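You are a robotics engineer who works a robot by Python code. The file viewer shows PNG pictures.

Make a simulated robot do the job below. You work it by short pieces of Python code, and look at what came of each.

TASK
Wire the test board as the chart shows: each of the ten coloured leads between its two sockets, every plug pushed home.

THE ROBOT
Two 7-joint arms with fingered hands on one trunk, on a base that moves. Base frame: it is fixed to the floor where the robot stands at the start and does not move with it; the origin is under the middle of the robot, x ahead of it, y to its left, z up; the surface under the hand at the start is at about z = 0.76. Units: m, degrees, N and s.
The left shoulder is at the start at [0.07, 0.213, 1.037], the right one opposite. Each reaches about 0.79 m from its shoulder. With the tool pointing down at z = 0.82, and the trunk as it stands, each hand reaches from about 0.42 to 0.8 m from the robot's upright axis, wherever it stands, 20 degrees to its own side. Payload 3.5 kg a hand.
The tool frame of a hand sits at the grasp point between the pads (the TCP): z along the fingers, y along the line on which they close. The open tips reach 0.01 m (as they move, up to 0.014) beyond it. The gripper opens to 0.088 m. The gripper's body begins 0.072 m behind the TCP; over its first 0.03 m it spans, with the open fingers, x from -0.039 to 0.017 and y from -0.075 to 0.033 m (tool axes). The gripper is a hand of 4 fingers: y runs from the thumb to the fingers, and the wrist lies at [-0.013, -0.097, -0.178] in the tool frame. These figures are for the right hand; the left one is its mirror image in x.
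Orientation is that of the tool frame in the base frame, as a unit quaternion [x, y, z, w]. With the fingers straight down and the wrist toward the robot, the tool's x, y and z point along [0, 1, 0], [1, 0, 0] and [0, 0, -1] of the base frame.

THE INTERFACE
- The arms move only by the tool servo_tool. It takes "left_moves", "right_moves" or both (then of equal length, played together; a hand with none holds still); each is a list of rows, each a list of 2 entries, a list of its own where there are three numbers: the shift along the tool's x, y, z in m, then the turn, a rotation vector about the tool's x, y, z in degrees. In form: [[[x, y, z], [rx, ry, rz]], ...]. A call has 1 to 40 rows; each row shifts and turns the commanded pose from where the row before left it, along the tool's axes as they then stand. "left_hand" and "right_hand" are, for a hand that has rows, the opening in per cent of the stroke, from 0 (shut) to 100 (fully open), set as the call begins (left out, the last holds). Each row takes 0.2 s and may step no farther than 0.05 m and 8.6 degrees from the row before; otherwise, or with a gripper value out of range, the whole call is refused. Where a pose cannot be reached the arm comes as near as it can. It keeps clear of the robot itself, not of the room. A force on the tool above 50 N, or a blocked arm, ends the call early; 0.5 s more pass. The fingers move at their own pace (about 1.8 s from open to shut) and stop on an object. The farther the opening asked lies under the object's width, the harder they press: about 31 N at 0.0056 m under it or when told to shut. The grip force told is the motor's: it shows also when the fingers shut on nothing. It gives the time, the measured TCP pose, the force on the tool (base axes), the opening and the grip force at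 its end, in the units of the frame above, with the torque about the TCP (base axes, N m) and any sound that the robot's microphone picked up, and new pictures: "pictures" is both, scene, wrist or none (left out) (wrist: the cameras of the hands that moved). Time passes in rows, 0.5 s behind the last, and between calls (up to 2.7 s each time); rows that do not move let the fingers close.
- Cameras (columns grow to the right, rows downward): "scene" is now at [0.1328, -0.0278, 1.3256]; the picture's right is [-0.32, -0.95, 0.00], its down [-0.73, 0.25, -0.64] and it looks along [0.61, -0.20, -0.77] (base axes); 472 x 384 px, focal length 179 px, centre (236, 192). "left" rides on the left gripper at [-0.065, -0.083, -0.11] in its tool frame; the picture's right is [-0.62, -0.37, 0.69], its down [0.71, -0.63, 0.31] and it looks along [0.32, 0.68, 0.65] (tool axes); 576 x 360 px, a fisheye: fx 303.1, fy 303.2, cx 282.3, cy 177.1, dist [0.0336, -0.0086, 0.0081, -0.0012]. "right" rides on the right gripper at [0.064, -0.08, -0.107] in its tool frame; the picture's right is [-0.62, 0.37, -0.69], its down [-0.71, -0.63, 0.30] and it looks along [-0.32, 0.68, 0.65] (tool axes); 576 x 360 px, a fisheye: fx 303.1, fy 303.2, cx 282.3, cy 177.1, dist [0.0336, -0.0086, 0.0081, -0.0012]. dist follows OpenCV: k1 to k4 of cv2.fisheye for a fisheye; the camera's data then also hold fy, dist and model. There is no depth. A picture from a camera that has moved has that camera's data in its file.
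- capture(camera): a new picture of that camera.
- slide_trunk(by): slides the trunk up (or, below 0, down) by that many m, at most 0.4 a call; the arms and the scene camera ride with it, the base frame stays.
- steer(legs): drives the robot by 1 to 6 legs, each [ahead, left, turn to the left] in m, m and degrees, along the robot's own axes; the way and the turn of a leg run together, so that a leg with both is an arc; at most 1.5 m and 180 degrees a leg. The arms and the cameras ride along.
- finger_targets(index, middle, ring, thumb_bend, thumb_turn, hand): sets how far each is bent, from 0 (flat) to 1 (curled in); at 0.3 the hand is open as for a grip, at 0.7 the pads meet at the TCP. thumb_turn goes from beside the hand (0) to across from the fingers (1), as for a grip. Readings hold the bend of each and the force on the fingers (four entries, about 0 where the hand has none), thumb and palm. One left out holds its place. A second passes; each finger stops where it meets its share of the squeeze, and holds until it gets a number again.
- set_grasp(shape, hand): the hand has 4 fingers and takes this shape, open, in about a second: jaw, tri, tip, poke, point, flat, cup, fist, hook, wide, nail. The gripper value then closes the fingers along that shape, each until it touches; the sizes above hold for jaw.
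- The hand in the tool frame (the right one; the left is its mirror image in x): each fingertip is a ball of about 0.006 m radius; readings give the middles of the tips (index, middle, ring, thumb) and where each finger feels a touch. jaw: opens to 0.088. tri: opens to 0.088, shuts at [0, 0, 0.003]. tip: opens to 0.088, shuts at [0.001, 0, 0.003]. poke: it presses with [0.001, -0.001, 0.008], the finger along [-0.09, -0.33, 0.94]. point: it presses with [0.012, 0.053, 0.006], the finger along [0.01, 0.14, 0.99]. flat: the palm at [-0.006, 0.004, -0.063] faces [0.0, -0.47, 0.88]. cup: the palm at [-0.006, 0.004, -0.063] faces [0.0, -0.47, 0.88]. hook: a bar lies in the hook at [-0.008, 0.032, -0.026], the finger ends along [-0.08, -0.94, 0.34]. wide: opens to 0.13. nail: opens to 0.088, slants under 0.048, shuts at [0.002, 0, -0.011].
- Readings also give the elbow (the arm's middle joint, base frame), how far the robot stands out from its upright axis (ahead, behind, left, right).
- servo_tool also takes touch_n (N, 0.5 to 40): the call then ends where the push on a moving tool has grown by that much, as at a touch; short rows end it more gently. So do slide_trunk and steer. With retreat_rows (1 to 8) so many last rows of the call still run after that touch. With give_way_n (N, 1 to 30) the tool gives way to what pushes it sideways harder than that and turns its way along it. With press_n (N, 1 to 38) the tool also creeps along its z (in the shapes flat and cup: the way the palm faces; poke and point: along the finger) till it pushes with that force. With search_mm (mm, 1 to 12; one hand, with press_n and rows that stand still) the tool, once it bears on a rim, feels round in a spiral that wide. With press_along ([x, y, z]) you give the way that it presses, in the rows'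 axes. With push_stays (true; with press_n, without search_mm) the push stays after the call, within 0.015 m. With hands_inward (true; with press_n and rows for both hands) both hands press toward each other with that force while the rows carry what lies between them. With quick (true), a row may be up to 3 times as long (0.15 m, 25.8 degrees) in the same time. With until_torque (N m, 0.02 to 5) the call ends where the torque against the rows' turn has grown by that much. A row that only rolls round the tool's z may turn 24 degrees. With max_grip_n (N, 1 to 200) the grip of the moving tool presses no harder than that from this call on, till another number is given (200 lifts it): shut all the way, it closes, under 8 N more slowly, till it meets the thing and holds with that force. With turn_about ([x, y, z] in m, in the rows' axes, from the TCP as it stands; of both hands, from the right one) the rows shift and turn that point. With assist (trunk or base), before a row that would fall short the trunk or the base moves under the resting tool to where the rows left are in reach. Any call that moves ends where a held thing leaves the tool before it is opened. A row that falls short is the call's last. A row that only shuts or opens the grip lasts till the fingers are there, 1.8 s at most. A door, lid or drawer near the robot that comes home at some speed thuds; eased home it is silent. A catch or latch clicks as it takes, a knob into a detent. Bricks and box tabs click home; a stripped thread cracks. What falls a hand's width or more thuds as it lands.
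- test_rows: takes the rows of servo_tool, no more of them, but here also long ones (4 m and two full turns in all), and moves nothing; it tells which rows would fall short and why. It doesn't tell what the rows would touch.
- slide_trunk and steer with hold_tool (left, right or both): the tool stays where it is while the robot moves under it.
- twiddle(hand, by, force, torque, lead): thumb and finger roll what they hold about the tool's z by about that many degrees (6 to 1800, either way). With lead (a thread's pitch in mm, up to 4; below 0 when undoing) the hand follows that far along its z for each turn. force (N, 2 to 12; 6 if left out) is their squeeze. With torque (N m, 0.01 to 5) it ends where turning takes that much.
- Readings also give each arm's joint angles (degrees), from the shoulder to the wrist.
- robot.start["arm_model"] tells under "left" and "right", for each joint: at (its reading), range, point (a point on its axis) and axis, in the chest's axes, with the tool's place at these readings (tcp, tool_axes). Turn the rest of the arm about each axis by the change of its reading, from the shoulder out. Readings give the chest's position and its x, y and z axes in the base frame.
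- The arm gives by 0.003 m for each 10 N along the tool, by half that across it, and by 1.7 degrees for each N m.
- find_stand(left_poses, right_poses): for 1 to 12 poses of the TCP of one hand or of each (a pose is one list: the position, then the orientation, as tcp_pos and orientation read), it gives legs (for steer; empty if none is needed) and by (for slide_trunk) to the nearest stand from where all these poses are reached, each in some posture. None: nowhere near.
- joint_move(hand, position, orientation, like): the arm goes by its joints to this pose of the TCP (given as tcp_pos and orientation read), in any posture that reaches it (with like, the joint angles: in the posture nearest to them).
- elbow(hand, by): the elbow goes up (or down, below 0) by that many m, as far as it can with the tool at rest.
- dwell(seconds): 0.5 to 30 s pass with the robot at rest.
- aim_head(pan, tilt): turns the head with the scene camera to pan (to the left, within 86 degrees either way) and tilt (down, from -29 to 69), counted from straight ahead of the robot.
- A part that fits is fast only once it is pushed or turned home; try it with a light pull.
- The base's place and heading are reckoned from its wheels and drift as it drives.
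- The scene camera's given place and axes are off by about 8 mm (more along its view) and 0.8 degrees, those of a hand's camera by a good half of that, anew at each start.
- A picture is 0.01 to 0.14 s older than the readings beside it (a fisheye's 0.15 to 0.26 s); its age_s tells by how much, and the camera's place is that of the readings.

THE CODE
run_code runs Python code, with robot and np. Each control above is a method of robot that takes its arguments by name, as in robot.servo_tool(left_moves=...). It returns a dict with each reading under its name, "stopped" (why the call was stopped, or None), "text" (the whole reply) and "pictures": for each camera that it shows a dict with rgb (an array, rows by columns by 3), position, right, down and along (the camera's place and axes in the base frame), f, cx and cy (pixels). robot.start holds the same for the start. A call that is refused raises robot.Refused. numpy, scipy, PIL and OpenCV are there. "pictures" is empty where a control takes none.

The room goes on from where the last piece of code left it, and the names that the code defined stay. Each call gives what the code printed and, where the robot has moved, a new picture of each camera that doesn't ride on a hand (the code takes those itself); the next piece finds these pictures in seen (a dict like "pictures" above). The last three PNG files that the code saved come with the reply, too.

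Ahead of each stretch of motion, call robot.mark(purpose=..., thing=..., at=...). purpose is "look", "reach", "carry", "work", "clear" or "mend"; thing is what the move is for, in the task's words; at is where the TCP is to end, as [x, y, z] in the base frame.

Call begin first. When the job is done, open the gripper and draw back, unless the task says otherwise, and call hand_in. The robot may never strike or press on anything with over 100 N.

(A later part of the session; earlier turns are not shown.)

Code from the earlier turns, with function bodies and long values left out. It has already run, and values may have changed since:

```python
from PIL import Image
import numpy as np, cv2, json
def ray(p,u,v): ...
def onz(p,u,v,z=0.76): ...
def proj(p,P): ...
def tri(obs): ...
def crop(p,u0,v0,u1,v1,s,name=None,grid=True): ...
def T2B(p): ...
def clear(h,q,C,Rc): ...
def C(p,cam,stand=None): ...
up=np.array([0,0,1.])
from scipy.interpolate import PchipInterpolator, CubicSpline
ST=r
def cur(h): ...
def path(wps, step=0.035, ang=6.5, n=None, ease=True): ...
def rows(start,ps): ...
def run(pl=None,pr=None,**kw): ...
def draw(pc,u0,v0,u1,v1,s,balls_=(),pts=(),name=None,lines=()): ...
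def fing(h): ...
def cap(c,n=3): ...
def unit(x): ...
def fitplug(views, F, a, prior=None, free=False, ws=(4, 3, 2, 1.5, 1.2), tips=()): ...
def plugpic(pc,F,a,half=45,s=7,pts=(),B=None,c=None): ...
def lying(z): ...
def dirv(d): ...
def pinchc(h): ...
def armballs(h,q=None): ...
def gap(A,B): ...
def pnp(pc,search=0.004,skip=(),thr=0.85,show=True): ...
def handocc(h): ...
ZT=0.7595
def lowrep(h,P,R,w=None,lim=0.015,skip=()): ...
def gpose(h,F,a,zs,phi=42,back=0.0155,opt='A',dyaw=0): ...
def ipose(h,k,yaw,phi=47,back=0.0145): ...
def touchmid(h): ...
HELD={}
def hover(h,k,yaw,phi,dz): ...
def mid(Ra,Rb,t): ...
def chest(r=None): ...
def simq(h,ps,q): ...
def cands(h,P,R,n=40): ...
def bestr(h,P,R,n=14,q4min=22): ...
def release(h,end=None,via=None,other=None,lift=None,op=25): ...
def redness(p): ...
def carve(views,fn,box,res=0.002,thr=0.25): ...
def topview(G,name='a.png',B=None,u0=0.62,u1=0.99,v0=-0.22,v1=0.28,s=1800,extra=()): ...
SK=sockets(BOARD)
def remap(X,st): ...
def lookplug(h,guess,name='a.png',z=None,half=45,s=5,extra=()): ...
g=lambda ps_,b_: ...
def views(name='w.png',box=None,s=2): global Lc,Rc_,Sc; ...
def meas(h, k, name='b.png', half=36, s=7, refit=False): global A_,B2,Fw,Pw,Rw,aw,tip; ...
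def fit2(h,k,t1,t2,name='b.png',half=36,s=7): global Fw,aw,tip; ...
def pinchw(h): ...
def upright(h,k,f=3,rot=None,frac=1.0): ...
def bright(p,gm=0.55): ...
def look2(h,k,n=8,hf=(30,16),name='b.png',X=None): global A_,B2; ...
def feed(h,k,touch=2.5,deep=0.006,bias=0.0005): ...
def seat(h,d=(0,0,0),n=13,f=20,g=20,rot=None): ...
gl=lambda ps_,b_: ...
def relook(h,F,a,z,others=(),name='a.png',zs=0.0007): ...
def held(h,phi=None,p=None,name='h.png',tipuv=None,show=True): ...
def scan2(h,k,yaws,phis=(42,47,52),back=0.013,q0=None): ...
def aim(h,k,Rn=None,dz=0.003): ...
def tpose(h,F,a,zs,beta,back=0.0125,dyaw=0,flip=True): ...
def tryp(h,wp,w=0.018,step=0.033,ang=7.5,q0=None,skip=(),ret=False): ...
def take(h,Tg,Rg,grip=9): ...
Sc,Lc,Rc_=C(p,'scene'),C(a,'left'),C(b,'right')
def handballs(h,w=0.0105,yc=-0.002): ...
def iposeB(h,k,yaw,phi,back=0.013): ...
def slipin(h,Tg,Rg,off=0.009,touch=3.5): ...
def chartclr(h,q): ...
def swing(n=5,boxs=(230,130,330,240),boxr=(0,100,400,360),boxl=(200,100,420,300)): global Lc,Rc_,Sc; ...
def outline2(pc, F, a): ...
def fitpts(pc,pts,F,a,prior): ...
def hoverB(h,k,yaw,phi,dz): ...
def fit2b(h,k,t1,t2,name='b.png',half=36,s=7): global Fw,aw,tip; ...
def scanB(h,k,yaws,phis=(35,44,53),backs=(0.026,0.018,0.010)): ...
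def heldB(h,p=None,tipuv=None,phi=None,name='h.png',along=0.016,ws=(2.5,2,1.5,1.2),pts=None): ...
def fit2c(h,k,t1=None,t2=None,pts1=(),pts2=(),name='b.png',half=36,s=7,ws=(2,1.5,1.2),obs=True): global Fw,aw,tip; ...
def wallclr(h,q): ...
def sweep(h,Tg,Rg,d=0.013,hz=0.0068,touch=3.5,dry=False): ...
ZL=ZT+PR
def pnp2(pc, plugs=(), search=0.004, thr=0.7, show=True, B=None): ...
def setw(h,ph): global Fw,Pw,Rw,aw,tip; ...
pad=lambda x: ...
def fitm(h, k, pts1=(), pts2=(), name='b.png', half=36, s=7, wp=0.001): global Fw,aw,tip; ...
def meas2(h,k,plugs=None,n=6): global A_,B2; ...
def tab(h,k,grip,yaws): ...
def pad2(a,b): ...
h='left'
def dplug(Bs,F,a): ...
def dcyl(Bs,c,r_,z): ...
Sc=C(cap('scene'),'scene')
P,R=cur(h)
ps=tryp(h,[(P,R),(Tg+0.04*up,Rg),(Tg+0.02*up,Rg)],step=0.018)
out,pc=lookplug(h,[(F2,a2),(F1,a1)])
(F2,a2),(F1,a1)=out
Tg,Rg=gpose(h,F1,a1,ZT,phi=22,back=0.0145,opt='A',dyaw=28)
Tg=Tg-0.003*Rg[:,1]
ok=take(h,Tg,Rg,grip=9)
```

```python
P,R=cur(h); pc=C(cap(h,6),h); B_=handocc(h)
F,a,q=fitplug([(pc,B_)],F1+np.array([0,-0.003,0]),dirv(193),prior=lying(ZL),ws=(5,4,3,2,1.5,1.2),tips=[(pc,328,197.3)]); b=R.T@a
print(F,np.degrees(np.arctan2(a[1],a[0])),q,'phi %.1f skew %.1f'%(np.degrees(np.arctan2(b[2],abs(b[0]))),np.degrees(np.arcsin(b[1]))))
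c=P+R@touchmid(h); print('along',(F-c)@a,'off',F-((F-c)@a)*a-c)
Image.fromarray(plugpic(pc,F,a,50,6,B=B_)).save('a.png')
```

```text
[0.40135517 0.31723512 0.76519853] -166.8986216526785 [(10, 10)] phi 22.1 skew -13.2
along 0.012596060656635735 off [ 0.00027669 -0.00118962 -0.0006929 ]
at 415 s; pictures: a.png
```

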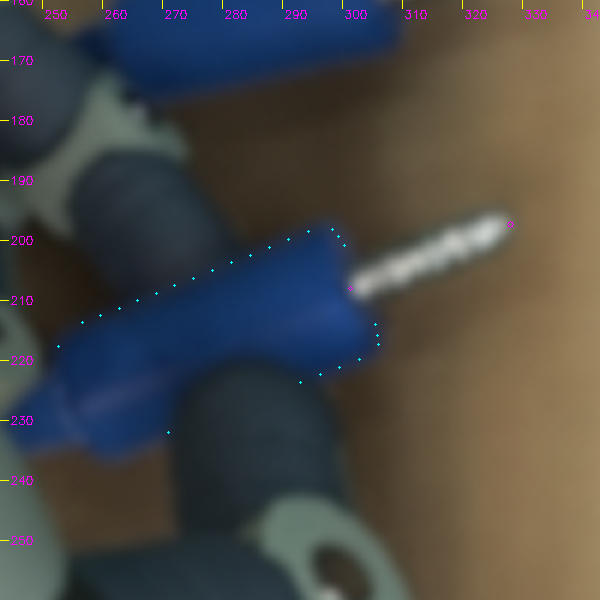

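```python
HELD[h]=(R.T@(F-P),b,touchmid(h))
A3=np.array
W=[(P,R),(A3([0.425,0.33,0.80]),gl(205,27)),(A3([0.50,0.335,0.94]),gl(203,42)),(A3([0.56,0.32,1.05]),gl(212,48))]
W2=[W[-1],(A3([0.575,0.31,1.15]),gl(218,48))]
W3=[W2[-1],(A3([0.66,0.24,1.25]),gl(240,48)),(A3([0.78,0.08,1.26]),gl(265,48)),(A3([0.83,-0.06,1.19]),gl(270,48))]
ps1,Q=tryp(h,W,ret=True,step=0.03); ps2,Q=tryp(h,W2,ret=True,step=0.012,q0=Q[-1]); ps3,Q3=tryp(h,W3,ret=True,q0=Q[-1])
print(np.round(Q[-1]),np.round(Q3[len(Q3)//2]))
print(robot.test_rows(left_moves=rows(cur('left'),ps1+ps2+ps3[::2]))['text'])
```

```text
13 rows {'chart': 0.042} {'table': 0.014} end [135.  29. -15. 134. -40. -30. -57.] lim [ 35.  51. 132.  10.  37.  85.  61.] dq 7 
10 rows {'chart': 0.072} {} end [159.  27. -19. 139. -41. -36. -39.] lim [ 11.  50. 128.   5.  43.  79. 115.] dq 3 
17 rows {} {} end [137. -22.  38.  80.   6.   4.  52.] lim [  1.   1. 109.   5.  25.  80. 112.] dq 10 
[159.  27. -19. 139. -41. -36. -39.] [166.  -9.   1. 120. -48.   3.  32.]
every row is in reach
left fingertips at the last pose, as now bent (base frame): [[0.79, -0.28, 1.201], [0.789, -0.243, 1.219], [0.791, -0.23, 1.212], [0.77, -0.273, 1.201]]
at 415 s; pictures: scene
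```

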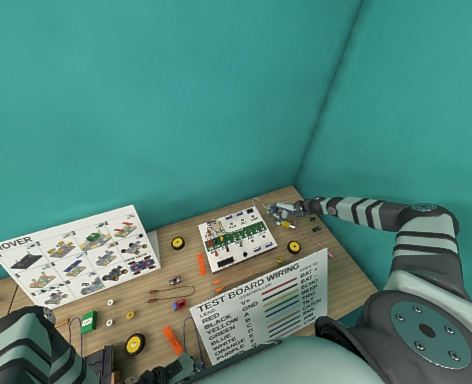

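```python
W=[(P,R),(A3([0.425,0.33,0.80]),gl(205,27)),(A3([0.50,0.335,0.94]),gl(205,42)),(A3([0.565,0.315,1.05]),gl(218,46))]
ps1=path(W,step=0.03,ang=7.5,ease=False); ps1=[(P+0.006*up,R)]+ps1
ps2=path([W[-1],(A3([0.578,0.30,1.14]),gl(225,46))],step=0.013,ease=False)
robot.mark(purpose='carry',thing='blue lead to the board',at=list(T2B(A3([0.83,-0.06,1.19]))))
r=run(pl=ps1+ps2); fing(h)
held(h,name='h.png')
views('a.png',box=(120,200,312,330))
```

```text
t 419.5 stopped None base [0.3423, 0.1114, -18.5] chest [0.3423, 0.1102, 1.2651]
left T [0.5778 0.3016 1.1391] F [-0.4, 0.1, 0.8] w 0.0082 gf 3.9 q [152.2, 10.4, -31.7, 144.1, -62.4, -27.4, -40.4] elbT [0.535 0.467 1.512]
  err left [-0.2  1.6 -0.9] [-0.5  0.  -0.5]
left ff [2.9, 0.0, 0.1, 0.1, 3.1, 0.0] tips [-0.0032, 0.0092, -0.0115] [-0.0019, -0.0119, -0.0114] ['left_touch: [[-0.0027, 0.0053, -0.0101], -, -, [-0.003, -0.0069, -0.0095]]']
phi 18.8 skew -3.5 off 2.0 along 12.8 [(12, 12)]
at 421 s; pictures: scene, h.png, a.png
```

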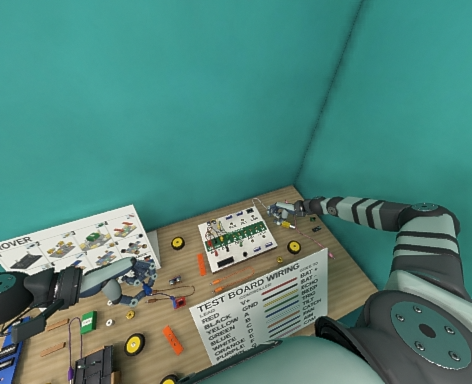

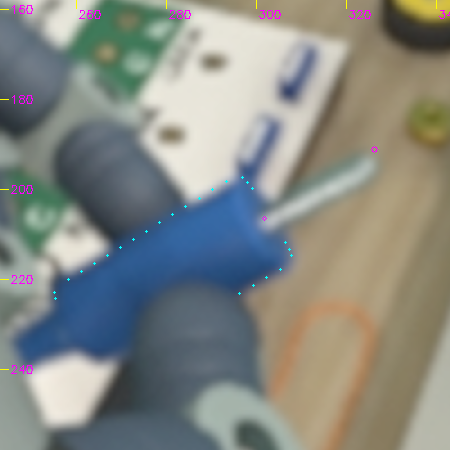

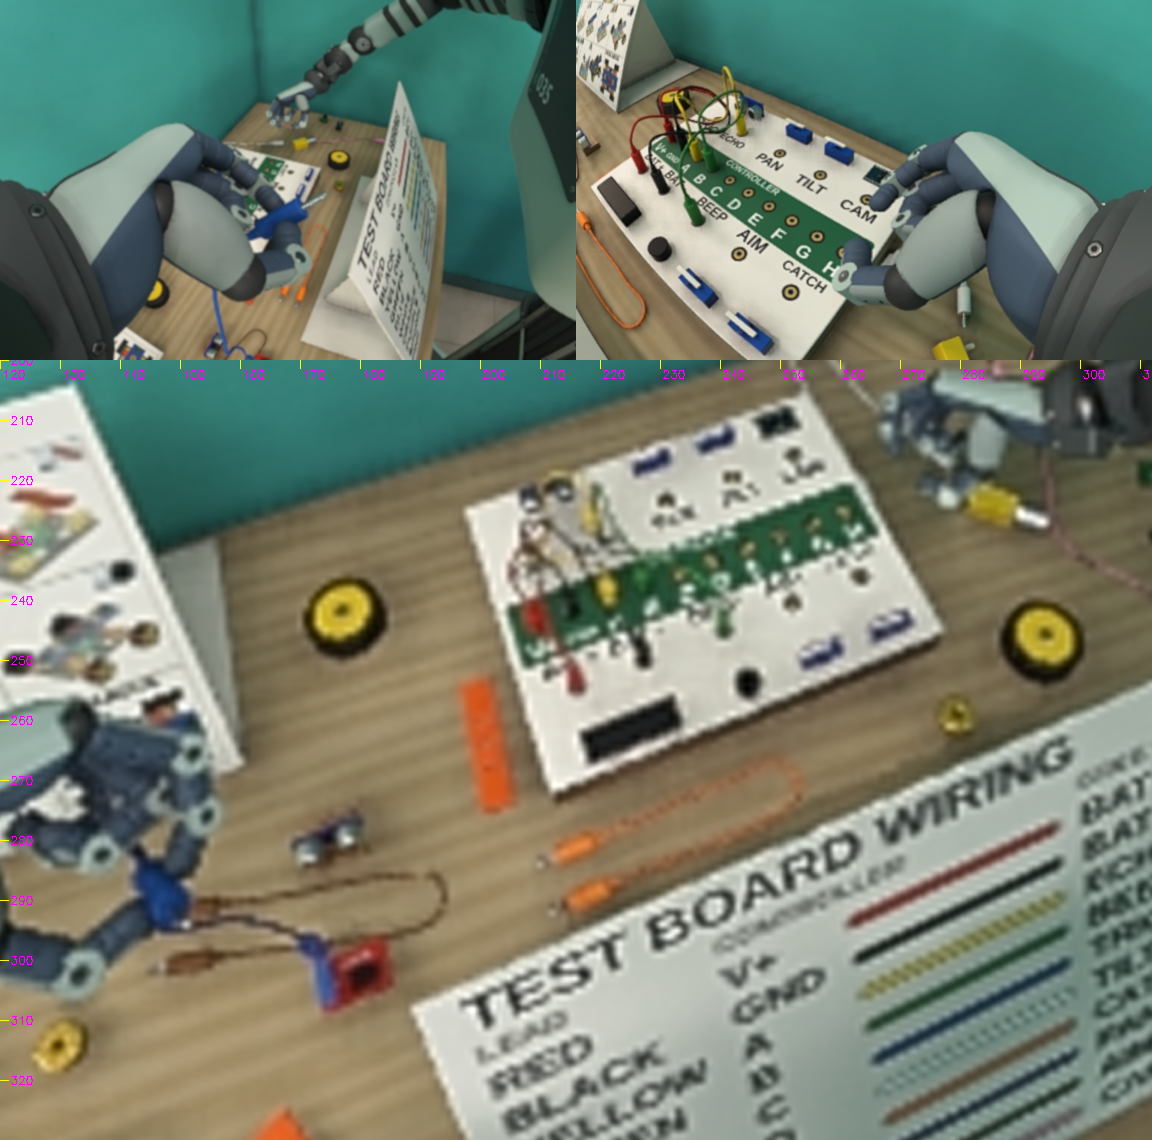

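```python
for z in (0.78,0.80,0.83,0.86,0.89): print(z,np.round(onz(Sc,172.3,298.5,z),3),np.round(proj(Lc,onz(Sc,172.3,298.5,z)),0))
im=crop(Lc,190,280,290,360,6); im2=crop(Sc,140,270,200,318,10)
Image.fromarray(np.hstack([im,im2])).save('a.png')
P,R=cur(h); F,a,c=HELD[h]; print(P+R@(F-0.033*a),R@a)
```

```text
0.78 [0.641 0.345 0.78 ] [242. 374.]
0.8 [0.636 0.341 0.8  ] [245. 370.]
0.83 [0.628 0.334 0.83 ] [249. 364.]
0.86 [0.62  0.327 0.86 ] [254. 358.]
0.89 [0.612 0.32  0.89 ] [260. 350.]
[0.59416469 0.31745884 1.13721041] [-0.67503514 -0.57486752  0.46244449]
at 421 s; pictures: a.png
```

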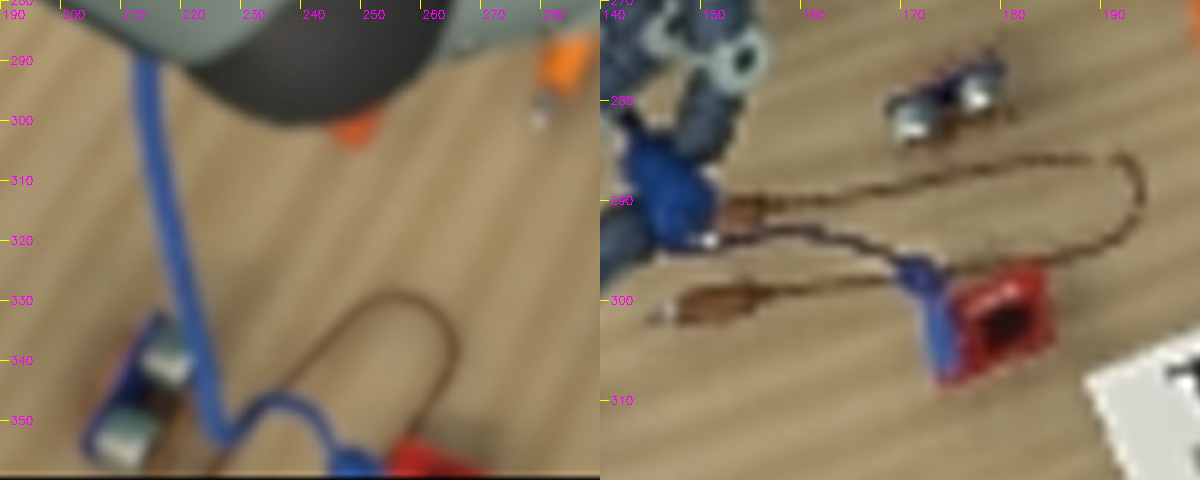

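```python
P,R=cur(h)
W3=[(P,R),(A3([0.66,0.235,1.22]),gl(243,46)),(A3([0.765,0.07,1.235]),gl(262,46)),(A3([0.815,-0.07,1.20]),gl(268,46)),(A3([0.82,-0.10,1.15]),gl(268,46))]
ps3,Q3=tryp(h,W3,ret=True,step=0.028)
ps3=ps3[:-1]+path([ps3[-2],ps3[-1]],n=2,ease=False)
print(robot.test_rows(left_moves=rows(cur('left'),ps3))['text'], min(gap(armballs(h,q),armballs('right',None)) for q in Q3))
r=run(pl=ps3); fing(h)
swing(3,boxs=(200,170,310,270),boxr=(60,0,400,300),boxl=(150,150,400,360))
```

```text
21 rows {} {} end [123. -22.  51.  71.  20.   6.  37.] lim [  5.   1.  96.   1.  16.  89. 115.] dq 9 
left hand would fall short: row 18 (row 18: the arm would meet the robot's body; short by 0.019 m and 1.0 degrees; another posture of the arm reaches the last pose; with assist the robot looks for a place from which the rows are in reach)
left fingertips at the last pose, as now bent (base frame): [[0.772, -0.318, 1.158], [0.771, -0.283, 1.176], [0.774, -0.268, 1.171], [0.753, -0.31, 1.158]] 0.16839268087356507
t 424.7 stopped None base [0.3423, 0.1115, -18.5] chest [0.3423, 0.1081, 1.265]
left T [ 0.8112 -0.0574  1.2061] F [-0.1, 1.0, -0.2] w 0.0068 gf 4.2 q [138.2, -15.5, 47.3, 84.5, 13.4, 3.1, 43.7] elbT [0.57  0.303 1.462]
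  err left [-8.8 42.6 56.1] [ 0.4 -0.2 -0.5]
left ff [3.3, 0.1, 0.1, 0.0, 3.4, 0.1] tips [-0.0033, 0.0086, -0.0104] [-0.0016, -0.0111, -0.0117] ['left_touch: [[-0.0021, 0.0043, -0.0096], -, -, [-0.0026, -0.0075, -0.0099]]']
at 426 s; pictures: scene, a.png
```

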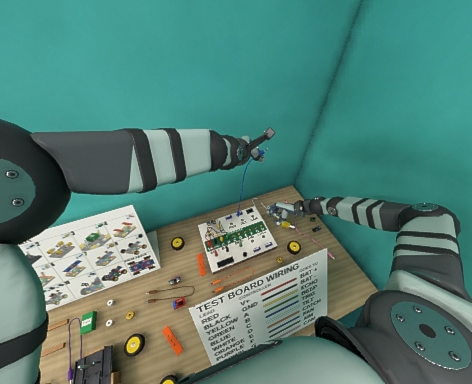

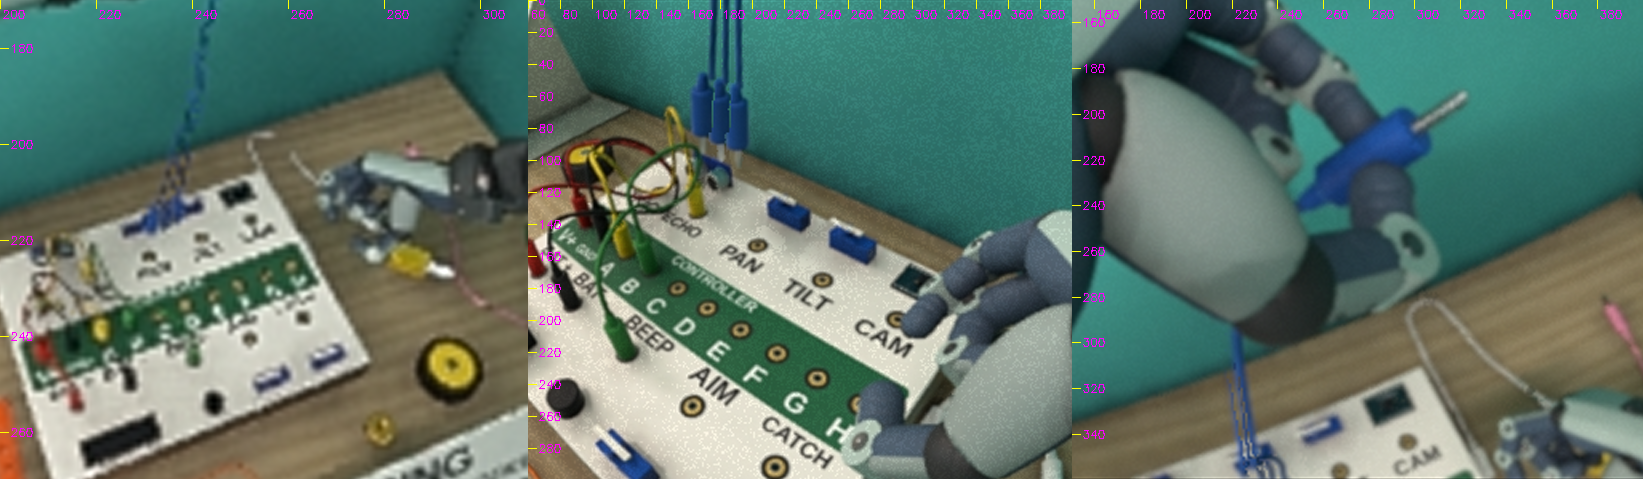

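```python
X,e=tri([(Sc,234.3,217.5),(Rc_,180.5,104)]); P,R=cur(h); print('tip',X,e,'rel TCP',X-P)
print(ST['text'][:600])
for tgt,hd,be in (((0.815,-0.085,1.12),268,46),((0.81,-0.085,1.12),245,42),((0.805,-0.08,1.12),230,35)):
    ps=path([(P,R),(A3(tgt),gl(hd,be))],step=0.02); print(tgt,hd,robot.test_rows(left_moves=rows(cur('left'),ps))['text'][:250])
```

```text
tip [0.8257101  0.02500688 0.87715433] [array([0. , 0.6]), array([ 2.1, -2.1])] rel TCP [ 0.01455875  0.0823795  -0.32894567]
time_s: 424.7
left_tcp_pos: [0.7644, -0.2774, 1.2061]
left_orientation: [0.748, 0.539, -0.313, 0.228]
left_contact_force: [-0.1, 1.0, -0.2]
left_torque: [-0.04, 0.02, 0.01]
left_grip_width: 0.0068
left_finger_force: 4.2
left_shape: nail
left_bend: [0.74, 0.99, 1.0, 0.5, 1.0]
left_finger forces: [3.3, 0.1, 0.1, 0.0, 3.4, 0.1]
left_fingertips: [[-0.0033, 0.0086, -0.0104], [0.0067, -0.0027, -0.0474], [0.0215, -0.0043, -0.0529], [-0.0016, -0.0111, -0.0117]]
left_touch: [[-0.0021, 0.0043, -0.0096], -, -, [-0.0026, -0.0075, -0.0099]]
left_joint angles: [138.2, -15.5, 47.3, 84.5, 13.4, 3.1, 43.7]
lef
(0.815, -0.085, 1.12) 268 every row is in reach
left fingertips at the last pose, as now bent (base frame): [[0.772, -0.302, 1.129], [0.77, -0.266, 1.147], [0.774, -0.252, 1.141], [0.753, -0.293, 1.129]]
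(0.81, -0.085, 1.12) 245 every row is in reach
left fingertips at the last pose, as now bent (base frame): [[0.766, -0.305, 1.129], [0.778, -0.273, 1.15], [0.787, -0.261, 1.145], [0.753, -0.29, 1.13]]
(0.805, -0.08, 1.12) 230 every row is in reach
left fingertips at the last pose, as now bent (base frame): [[0.761, -0.302, 1.13], [0.779, -0.275, 1.154], [0.79, -0.266, 1.151], [0.751, -0.284, 1.131]]
at 427 s; pictures: scene
```

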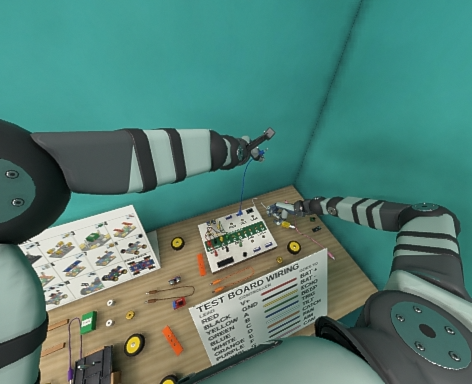

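```python
swing(7,boxs=(200,170,310,270),boxr=(60,0,400,300),boxl=(150,150,400,360))
for tgt,hd,be in (((0.815,-0.115,1.125),268,46),((0.805,-0.11,1.125),250,42),((0.80,-0.10,1.125),235,38)):
    ps=path([(P,R),(A3(tgt),gl(hd,be))],step=0.02); print(tgt,hd,robot.test_rows(left_moves=rows(cur('left'),ps))['text'][:200])
```

```text
(0.815, -0.115, 1.125) 268 every row is in reach
left fingertips at the last pose, as now bent (base frame): [[0.763, -0.331, 1.134], [0.762, -0.295, 1.152], [0.766, -0.281, 1.146], [0.745, -0.322, 1.134]]
(0.805, -0.11, 1.125) 250 every row is in reach
left fingertips at the last pose, as now bent (base frame): [[0.755, -0.327, 1.134], [0.764, -0.294, 1.155], [0.772, -0.281, 1.15], [0.74, -0.313, 1.135]]
(0.8, -0.1, 1.125) 235 every row is in reach
left fingertips at the last pose, as now bent (base frame): [[0.752, -0.319, 1.134], [0.768, -0.29, 1.157], [0.779, -0.28, 1.153], [0.741, -0.302, 1.135]]
at 427 s; pictures: scene, a.png
```

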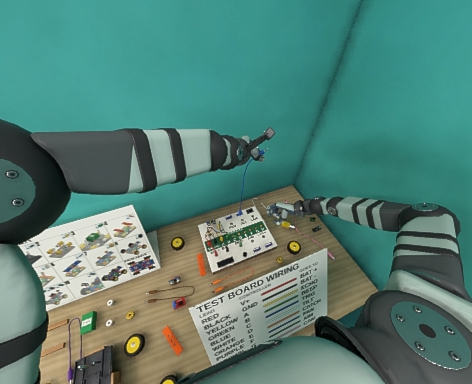

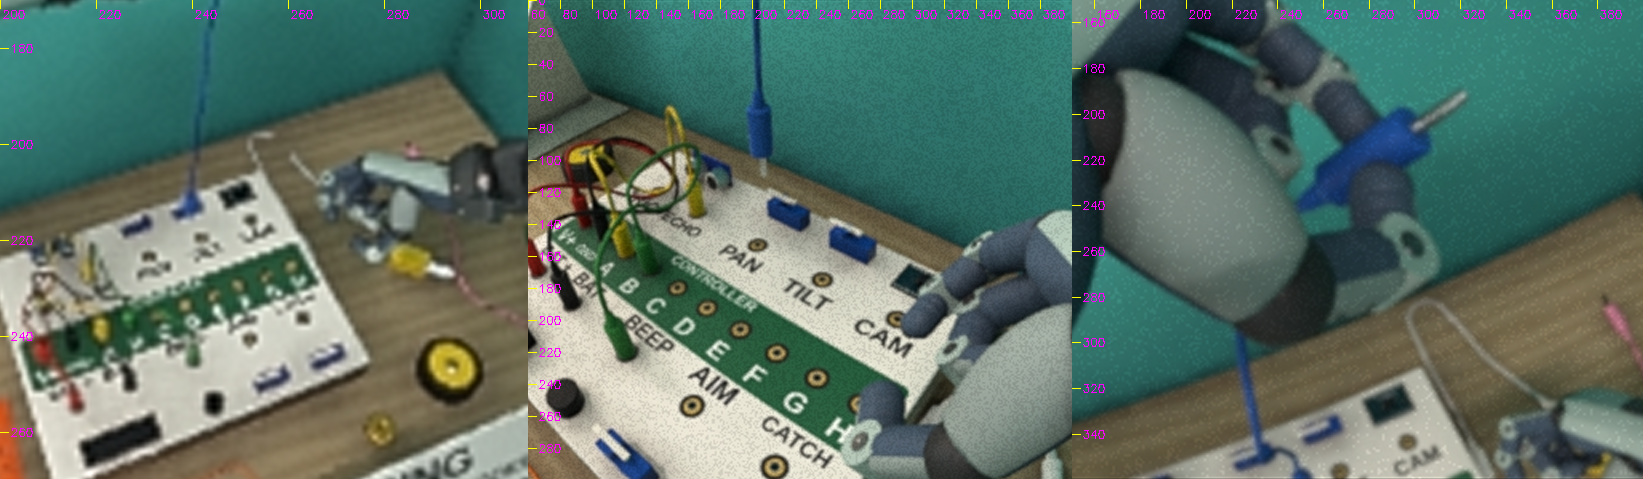

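```python
Rp=pnp(C(cap('right',8),'right'),search=0.004); Sp=pnp(C(cap('scene',8),'scene'),search=0.004)
im=draw(bright(Rp),60,60,190,170,6,pts=[SK['TRIG'],SK['TRIG']+0.04*up]); im2=draw(bright(Sp),195,212,235,252,16.5,pts=[SK['TRIG'],SK['TRIG']+0.04*up])
n=min(im.shape[0],im2.shape[0]); Image.fromarray(np.hstack([im[:n],im2[:n]])).save('a.png')
k='TRIG'; held(h,name=None); F,a,c=HELD[h]
Ph,Rh=hover(h,k,-25,28,0.05); Ph=Ph+A3([0,0.045,0]); print(Ph)
Rl0=gl(268,46)
W=[(A3([0.812,-0.118,1.125]),Rl0),(A3([0.815,-0.085,1.075]),mid(Rl0,Rh,0.06)),(A3([0.825,0.02,1.02]),mid(Rl0,Rh,0.33)),(A3([0.84,0.14,0.96]),mid(Rl0,Rh,0.72)),(Ph,Rh)]
ps0=path([(P,R),(A3([0.812,-0.11,1.16]),Rl0),W[0]],step=0.018)
ps,Q=tryp(h,W,ret=True,step=0.028,q0=simq(h,ps0,ST['left_joint angles'])[0][-1])
for q in Q[::3]: print(np.round(q))
print(len(ps0),robot.test_rows(left_moves=rows(cur('left'),ps0+ps))['text'])
```

```text
pnp 6 rms 0.05 [-0.6  0.1 -0.2] [ 0.02 -0.07  0.05]
pnp 4 rms 0.07 [-0.  -0.1 -0.1] [0.02 0.   0.02]
phi 7.9 skew -5.7 off 1.1 along 12.5 [(18, 18)]
[0.86660963 0.18188141 0.86890116]
21 rows {'sheet': 0.067} {} end [  78.  -14.  -33.   58.  -73.   44. -111.] lim [53.  1. 90. 48.  9. 67. 61.] dq 10 
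[114. -21.  57.  69.  24.  13.  27.]
[114. -18.  45.  81.  12.  24.  14.]
[117. -16.  30.  91.  -6.  34.  -7.]
[116. -19.  12.  95. -29.  42. -32.]
[110. -22.  -7.  94. -55.  47. -60.]
[ 99. -21. -20.  86. -71.  48. -88.]
[  85.  -17.  -29.   70.  -75.   46. -106.]
8 every row is in reach
left fingertips at the last pose, as now bent (base frame): [[0.87, -0.062, 0.871], [0.857, -0.033, 0.896], [0.859, -0.032, 0.911], [0.881, -0.045, 0.871]]
at 427 s; pictures: scene, a.png
```

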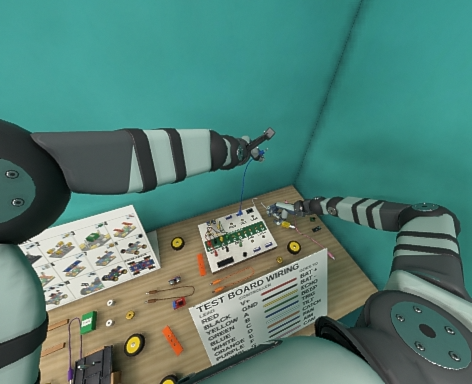

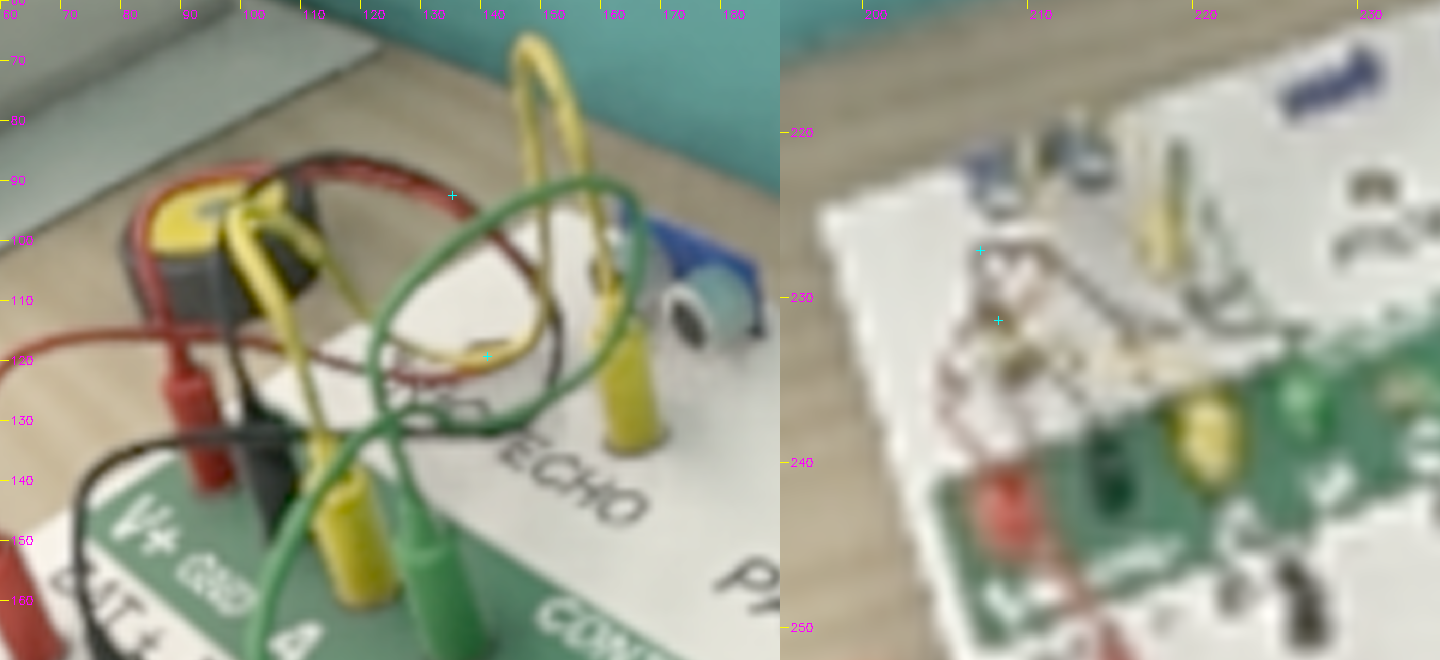

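```python
Ph=A3([0.855,0.195,0.862]); W[-1]=(Ph,Rh); W[-2]=(A3([0.84,0.15,0.955]),W[-2][1])
ps,Q=tryp(h,W,ret=True,step=0.028,q0=simq(h,ps0,ST['left_joint angles'])[0][-1])
t=robot.test_rows(left_moves=rows(cur('left'),ps0+ps))['text']; print(t[:200])
if t.startswith('every'):
    robot.mark(purpose='carry',thing='blue lead: lay the free plug on the board, held plug to TRIG',at=list(T2B(Ph)))
    r=run(pl=ps0+ps); fing(h)
    views('a.png',box=(190,190,310,275))
```

```text
21 rows {'sheet': 0.063} {} end [  77.  -13.  -34.   59.  -76.   45. -115.] lim [53.  1. 90. 48.  5. 67. 57.] dq 10 
every row is in reach
left fingertips at the last pose, as now bent (base frame): [[0.862, -0.046, 0.864], [0.849, -0.017, 0.889], [0.852, -0.016, 0.904], [0.874, -0.029, 0.864]]
t 434.6 stopped None base [0.3423, 0.1115, -18.5] chest [0.3424, 0.107, 1.2658]
left T [0.8515 0.1956 0.8603] F [0.3, 0.3, -0.8] w 0.0069 gf 4.0 q [79.6, 1.1, -4.4, 65.3, -68.1, 22.3, -133.5] elbT [0.663 0.404 1.184]
  err left [-3.5  0.6 -1.7] [ 0.  -0.3  0.1]
left ff [3.2, 0.0, 0.1, 0.1, 3.1, 0.1] tips [-0.0033, 0.0086, -0.0104] [-0.0032, -0.0112, -0.0103] ['left_touch: [[-0.0024, 0.0051, -0.0092], -, -, [-0.0032, -0.0075, -0.0101]]']
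at 436 s; pictures: scene, a.png
```

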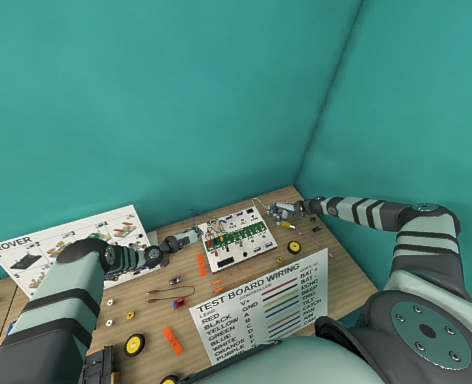

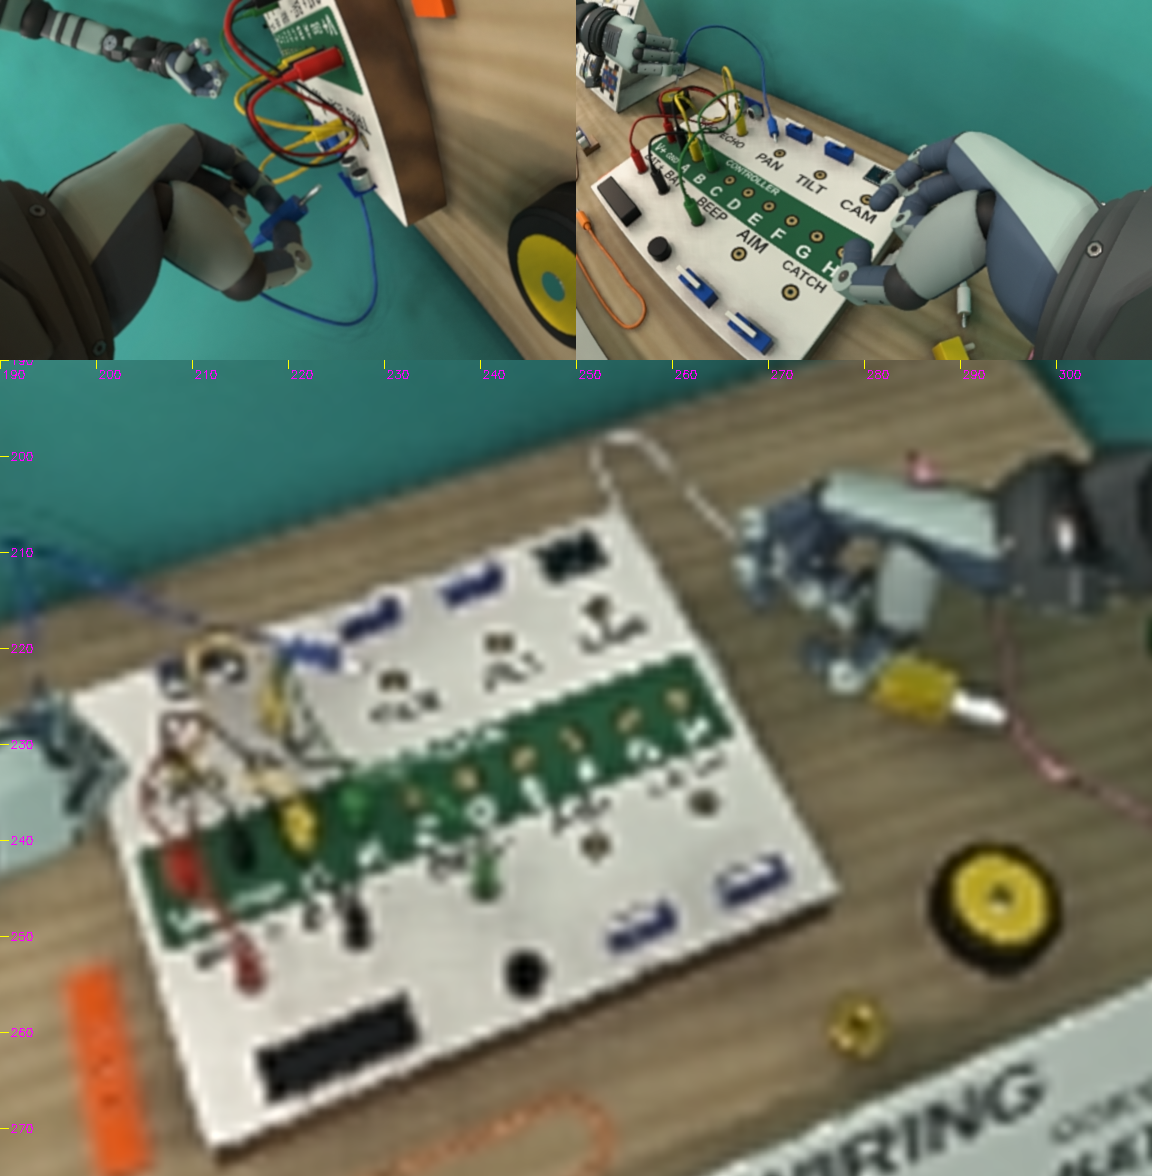

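```python
pl0=cap('left',8); Lp=pnp2(C(pl0,'left'),plugs=('V+',)); Rp=pnp(C(cap('right',8),'right'),search=0.004); Sp=pnp(C(cap('scene',8),'scene'),search=0.004)
im=draw(bright(Lp),230,50,410,230,4.5,pts=[SK['TRIG'],SK['TRIG']+0.014*up,SK['TRIG']+0.038*up]); im2=draw(bright(Rp),90,20,220,160,810/140,pts=[SK['TRIG'],SK['TRIG']+0.038*up])
n=min(im.shape[0],im2.shape[0]); Image.fromarray(np.hstack([im[:n],im2[:n]])).save('a.png')
print(Lp['position'],Rp['position']); held(h,name='h.png')
```

```text
pnp2 [] [0.1 0.2 0.1] [-0.02  0.01 -0.  ]
pnp 6 rms 0.05 [-1.3  0.5 -0.7] [ 0.   -0.11  0.01]
pnp 3 rms 0.09 [ 0.1 -0.1  0. ] [ 0.02  0.02 -0.01]
[0.76244312 0.32884834 0.84470708] [ 0.67635628 -0.15421274  1.01643029]
phi 2.3 skew -0.2 off 2.0 along 8.4 [(15, 15)]
at 437 s; pictures: a.png, h.png
```

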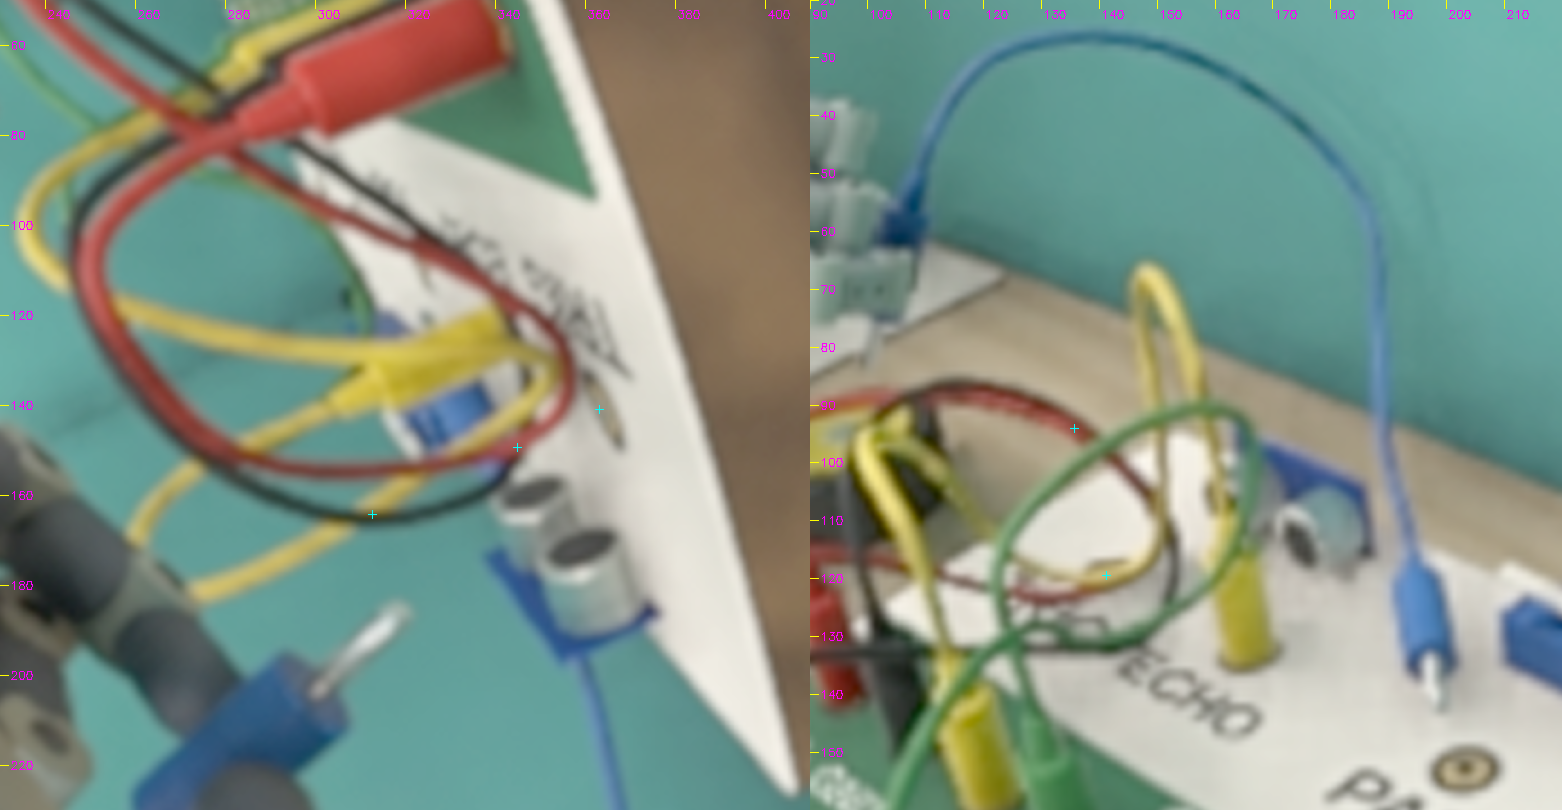

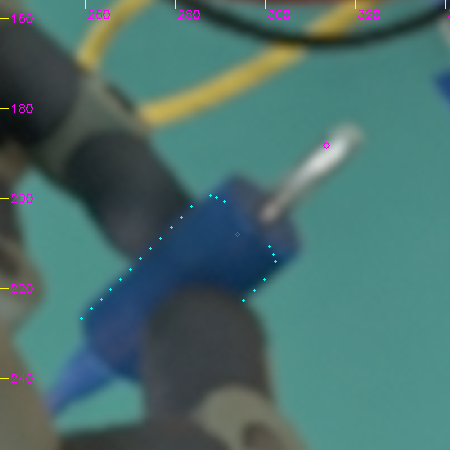

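```python
def dens(pl,n=200):
    pl=np.array(pl,float); s=np.r_[0,np.cumsum(np.linalg.norm(np.diff(pl,axis=0),axis=1))]; return PchipInterpolator(s,pl)(np.linspace(0,s[-1],n))
def curve3(p1,l1,p2,l2,n=24):
    # monotone matching of two polylines by ray distance
    a=dens(l1,80); b=dens(l2,80); r1=np.array([ray(p1,*x) for x in a]); r2=np.array([ray(p2,*x) for x in b]); o=np.array(p2['position'])-np.array(p1['position'])
    nn=np.cross(r1[:,None],r2[None]); D=np.abs(nn@o)/np.linalg.norm(nn,axis=-1); Cm=np.full((81,81),1e9); Cm[0,:]=0; Cm[1:,0]=np.arange(1,81)*0.002
    for i in range(80):
        for j in range(80): Cm[i+1,j+1]=D[i,j]+min(Cm[i,j],Cm[i,j+1]+0.0003,Cm[i+1,j]+0.0003)
    i,j=80,int(Cm[80,1:].argmin())+1; o_=[]
    while i>0 and j>0:
        o_.append((i-1,j-1)); m=np.argmin([Cm[i-1,j-1],Cm[i-1,j]+0.0003,Cm[i,j-1]+0.0003]); i,j=(i-1,j-1) if m==0 else (i-1,j) if m==1 else (i,j-1)
    o_=o_[::-1]; ix=np.linspace(0,len(o_)-1,n).astype(int)
    return np.array([tri([(p1,*a[o_[t][0]]),(p2,*b[o_[t][1]])])[0] for t in ix]),np.array([D[o_[t]] for t in ix])
red=curve3(Lp,[(250,105),(255,125),(278,150),(310,155),(340,151),(352,142),(356,130),(345,118),(325,105),(300,95),(280,83)],Rp,[(90,96),(100,90),(115,87.5),(130,91),(145,101),(151,111),(147,119),(133,123),(120,121),(105,117),(90,116)],14)
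yel=curve3(Lp,[(237,100),(245,112),(280,124),(315,128),(345,127),(353,131),(345,141),(322,157),(300,171),(275,181)],Rp,[(99,95),(108,98),(116,108),(127,118),(140,121),(148,117),(150.5,105),(149,85),(147,70)],14)
blk=curve3(Lp,[(246,105),(255,135),(280,158),(312,166),(338,159),(346,145),(346,128),(335,110),(300,83)],Rp,[(97,100),(104,90),(116,86),(133,90),(147,102),(153,115),(151,127),(140,132),(110,132)],14)
for nm,(X,d) in (('red',red),('yel',yel),('blk',blk)):
    print(nm,[tuple(int(round(y)) for y in (x-SK['TRIG'])*1e3) for x in X],np.round(d.max()*1e3,1))
held(h,phi=0,tipuv=(320.5,184.5),name='h.png')
T2,e=tri([(Rp,198.7,142),(Sp,227,222)]); Bt,e2=tri([(Rp,194.5,117),(Sp,219.5,220.3)]); print(T2,Bt,e,e2,unit(T2-Bt))
```

```text
red [(-54, 11, 59), (-44, 11, 60), (-29, 7, 58), (-21, -6, 58), (-9, -11, 48), (0, -15, 35), (7, -17, 20), (3, -12, 5), (-9, -3, 1), (-23, 3, 8), (-33, 13, 15), (-42, 16, 22), (-50, 8, 30), (-60, 9, 37)] 1.0
yel [(-52, -10, 65), (-45, -8, 60), (-37, -3, 50), (-32, 4, 40), (-27, 10, 31), (-22, 10, 19), (-16, 6, 8), (-9, -1, 4), (-1, -12, 6), (4, -17, 15), (7, -19, 29), (9, -18, 41), (10, -19, 53), (9, -21, 67)] 1.9
blk [(-54, -7, 61), (-44, -1, 63), (-33, -1, 64), (-22, -1, 60), (-13, 5, 53), (-4, 0, 47), (4, -4, 36), (9, -9, 23), (10, -16, 13), (1, -24, 5), (-11, -29, 2), (-24, -28, 7), (-36, -26, 13), (-48, -27, 21)] 1.1
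phi 5.4 skew -0.5 off 2.3 along 12.0 [(18, 18)]
[0.86254916 0.04945252 0.7980541 ] [0.88377979 0.07974301 0.80559577] [array([ 1., -1.]), array([0. , 0.3])] [array([-1.1,  1. ]), array([-0. , -0.4])] [-0.56238747 -0.80237796 -0.19977472]
at 437 s; pictures: h.png
```

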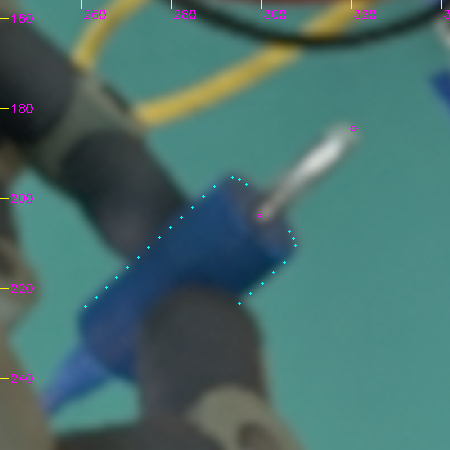

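```python
k='TRIG'
for yaw in (-15,-25,-35):
  for ph in (22,27,32):
    Ph,Rh=hover(h,k,yaw,ph,0.0); Pf,Rf=ipose(h,k,yaw,ph+8,0.011)
    print(yaw,ph,np.round(Ph,3),lowrep(h,Ph,Rh,0.012,skip=('TRIG',),lim=0.012),'seated',lowrep(h,Pf,Rf,0.012,skip=('TRIG',),lim=0.012),np.round(Ph+Rh@A3([-0.065,-0.083,-0.11]),3))
print(np.round(HELD[h][0]*1e3,1),np.round(HELD[h][1],3),np.round(HELD[h][2]*1e3,1),np.round(pinchc(h)*1e3,1))
```

```text
-15 22 [0.865 0.14  0.821] {'V+': (0.006, 7), 'GND': (0.003, 9)} seated {'board': (0.003, 17), 'V+': (-0.001, 7), 'GND': (-0.001, 9)} [0.764 0.253 0.801]
-15 27 [0.867 0.14  0.819] {'GND': (0.007, 9)} seated {'board': (0.004, 17), 'V+': (0.004, 7), 'GND': (0.001, 9)} [0.765 0.252 0.811]
-15 32 [0.869 0.139 0.818] {'GND': (0.011, 9)} seated {'board': (0.004, 17), 'V+': (0.01, 7), 'GND': (0.003, 9)} [0.767 0.252 0.82 ]
-25 22 [0.864 0.138 0.821] {'V+': (0.005, 9), 'GND': (0.007, 9)} seated {'board': (0.003, 17), 'V+': (0.001, 9), 'GND': (0.004, 9)} [0.784 0.266 0.801]
-25 27 [0.866 0.137 0.819] {'V+': (0.01, 9), 'GND': (0.01, 9)} seated {'board': (0.004, 17), 'V+': (0.004, 9), 'GND': (0.006, 9)} [0.785 0.266 0.811]
-25 32 [0.868 0.136 0.818] {} seated {'board': (0.004, 17), 'V+': (0.006, 9), 'GND': (0.007, 9)} [0.786 0.265 0.82 ]
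-35 22 [0.862 0.136 0.821] {'wheelB': (0.004, 12), 'V+': (0.002, 9)} seated {'board': (0.003, 17), 'wheelB': (0.009, 12), 'V+': (-0.002, 9), 'GND': (0.009, 31)} [0.806 0.276 0.801]
-35 27 [0.864 0.134 0.819] {'wheelB': (0.011, 12), 'V+': (0.007, 9)} seated {'board': (0.004, 17), 'V+': (0.0, 9), 'GND': (0.01, 31)} [0.807 0.275 0.811]
-35 32 [0.866 0.133 0.818] {'V+': (0.012, 9)} seated {'board': (0.004, 17), 'V+': (0.003, 9), 'GND': (0.011, 31)} [0.808 0.274 0.82 ]
[-14.8  -1.3  -6.6] [-0.996 -0.009  0.094] [ -3.   -1.2 -10. ] [ -3.3  -1.3 -10.4]
at 437 s; pictures: none, as the robot has not moved
```

```python
YAW=-25; Ph,Rh=hover(h,k,YAW,28,0.009); P,R=cur(h)
ps=tryp(h,[(P,R),(Ph+A3([-0.002,0.034,0.008]),Rh),(Ph+A3([0,0.012,0.002]),Rh),(Ph,Rh)],w=0.012,step=0.011)
robot.mark(purpose='carry',thing='blue plug to TRIG',at=list(T2B(Ph)))
r=run(pl=ps+[ps[-1]]); fing(h)
held(h,name='h.png')
views('a.png',box=(190,190,310,275))
```

```text
8 rows {'sheet': 0.059} {'V+': 0.014} end [  73.   -5.   -1.   49.  -55.   18. -126.] lim [ 92.  18. 143.  47.  17.  93.  40.] dq 3 
t 438.5 stopped None base [0.3423, 0.1115, -18.5] chest [0.3423, 0.1069, 1.2658]
left T [0.8685 0.1376 0.8279] F [0.8, 1.3, -0.4] w 0.0069 gf 3.8 q [72.6, -5.5, -1.7, 48.2, -55.1, 17.9, -124.7] elbT [0.645 0.368 1.15 ]
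  err left [ 2.2  0.9 -0.2] [-0.3  0.6 -0. ]
left ff [3.0, 0.0, 0.0, 0.0, 3.0, 0.1] tips [-0.0033, 0.0086, -0.0104] [-0.0032, -0.0112, -0.0103] ['left_touch: [[-0.0022, 0.0047, -0.0084], -, -, [-0.003, -0.0074, -0.0096]]']
phi 3.2 skew -0.3 off 1.6 along 10.8 [(14, 14)]
at 439 s; pictures: scene, h.png, a.png
```

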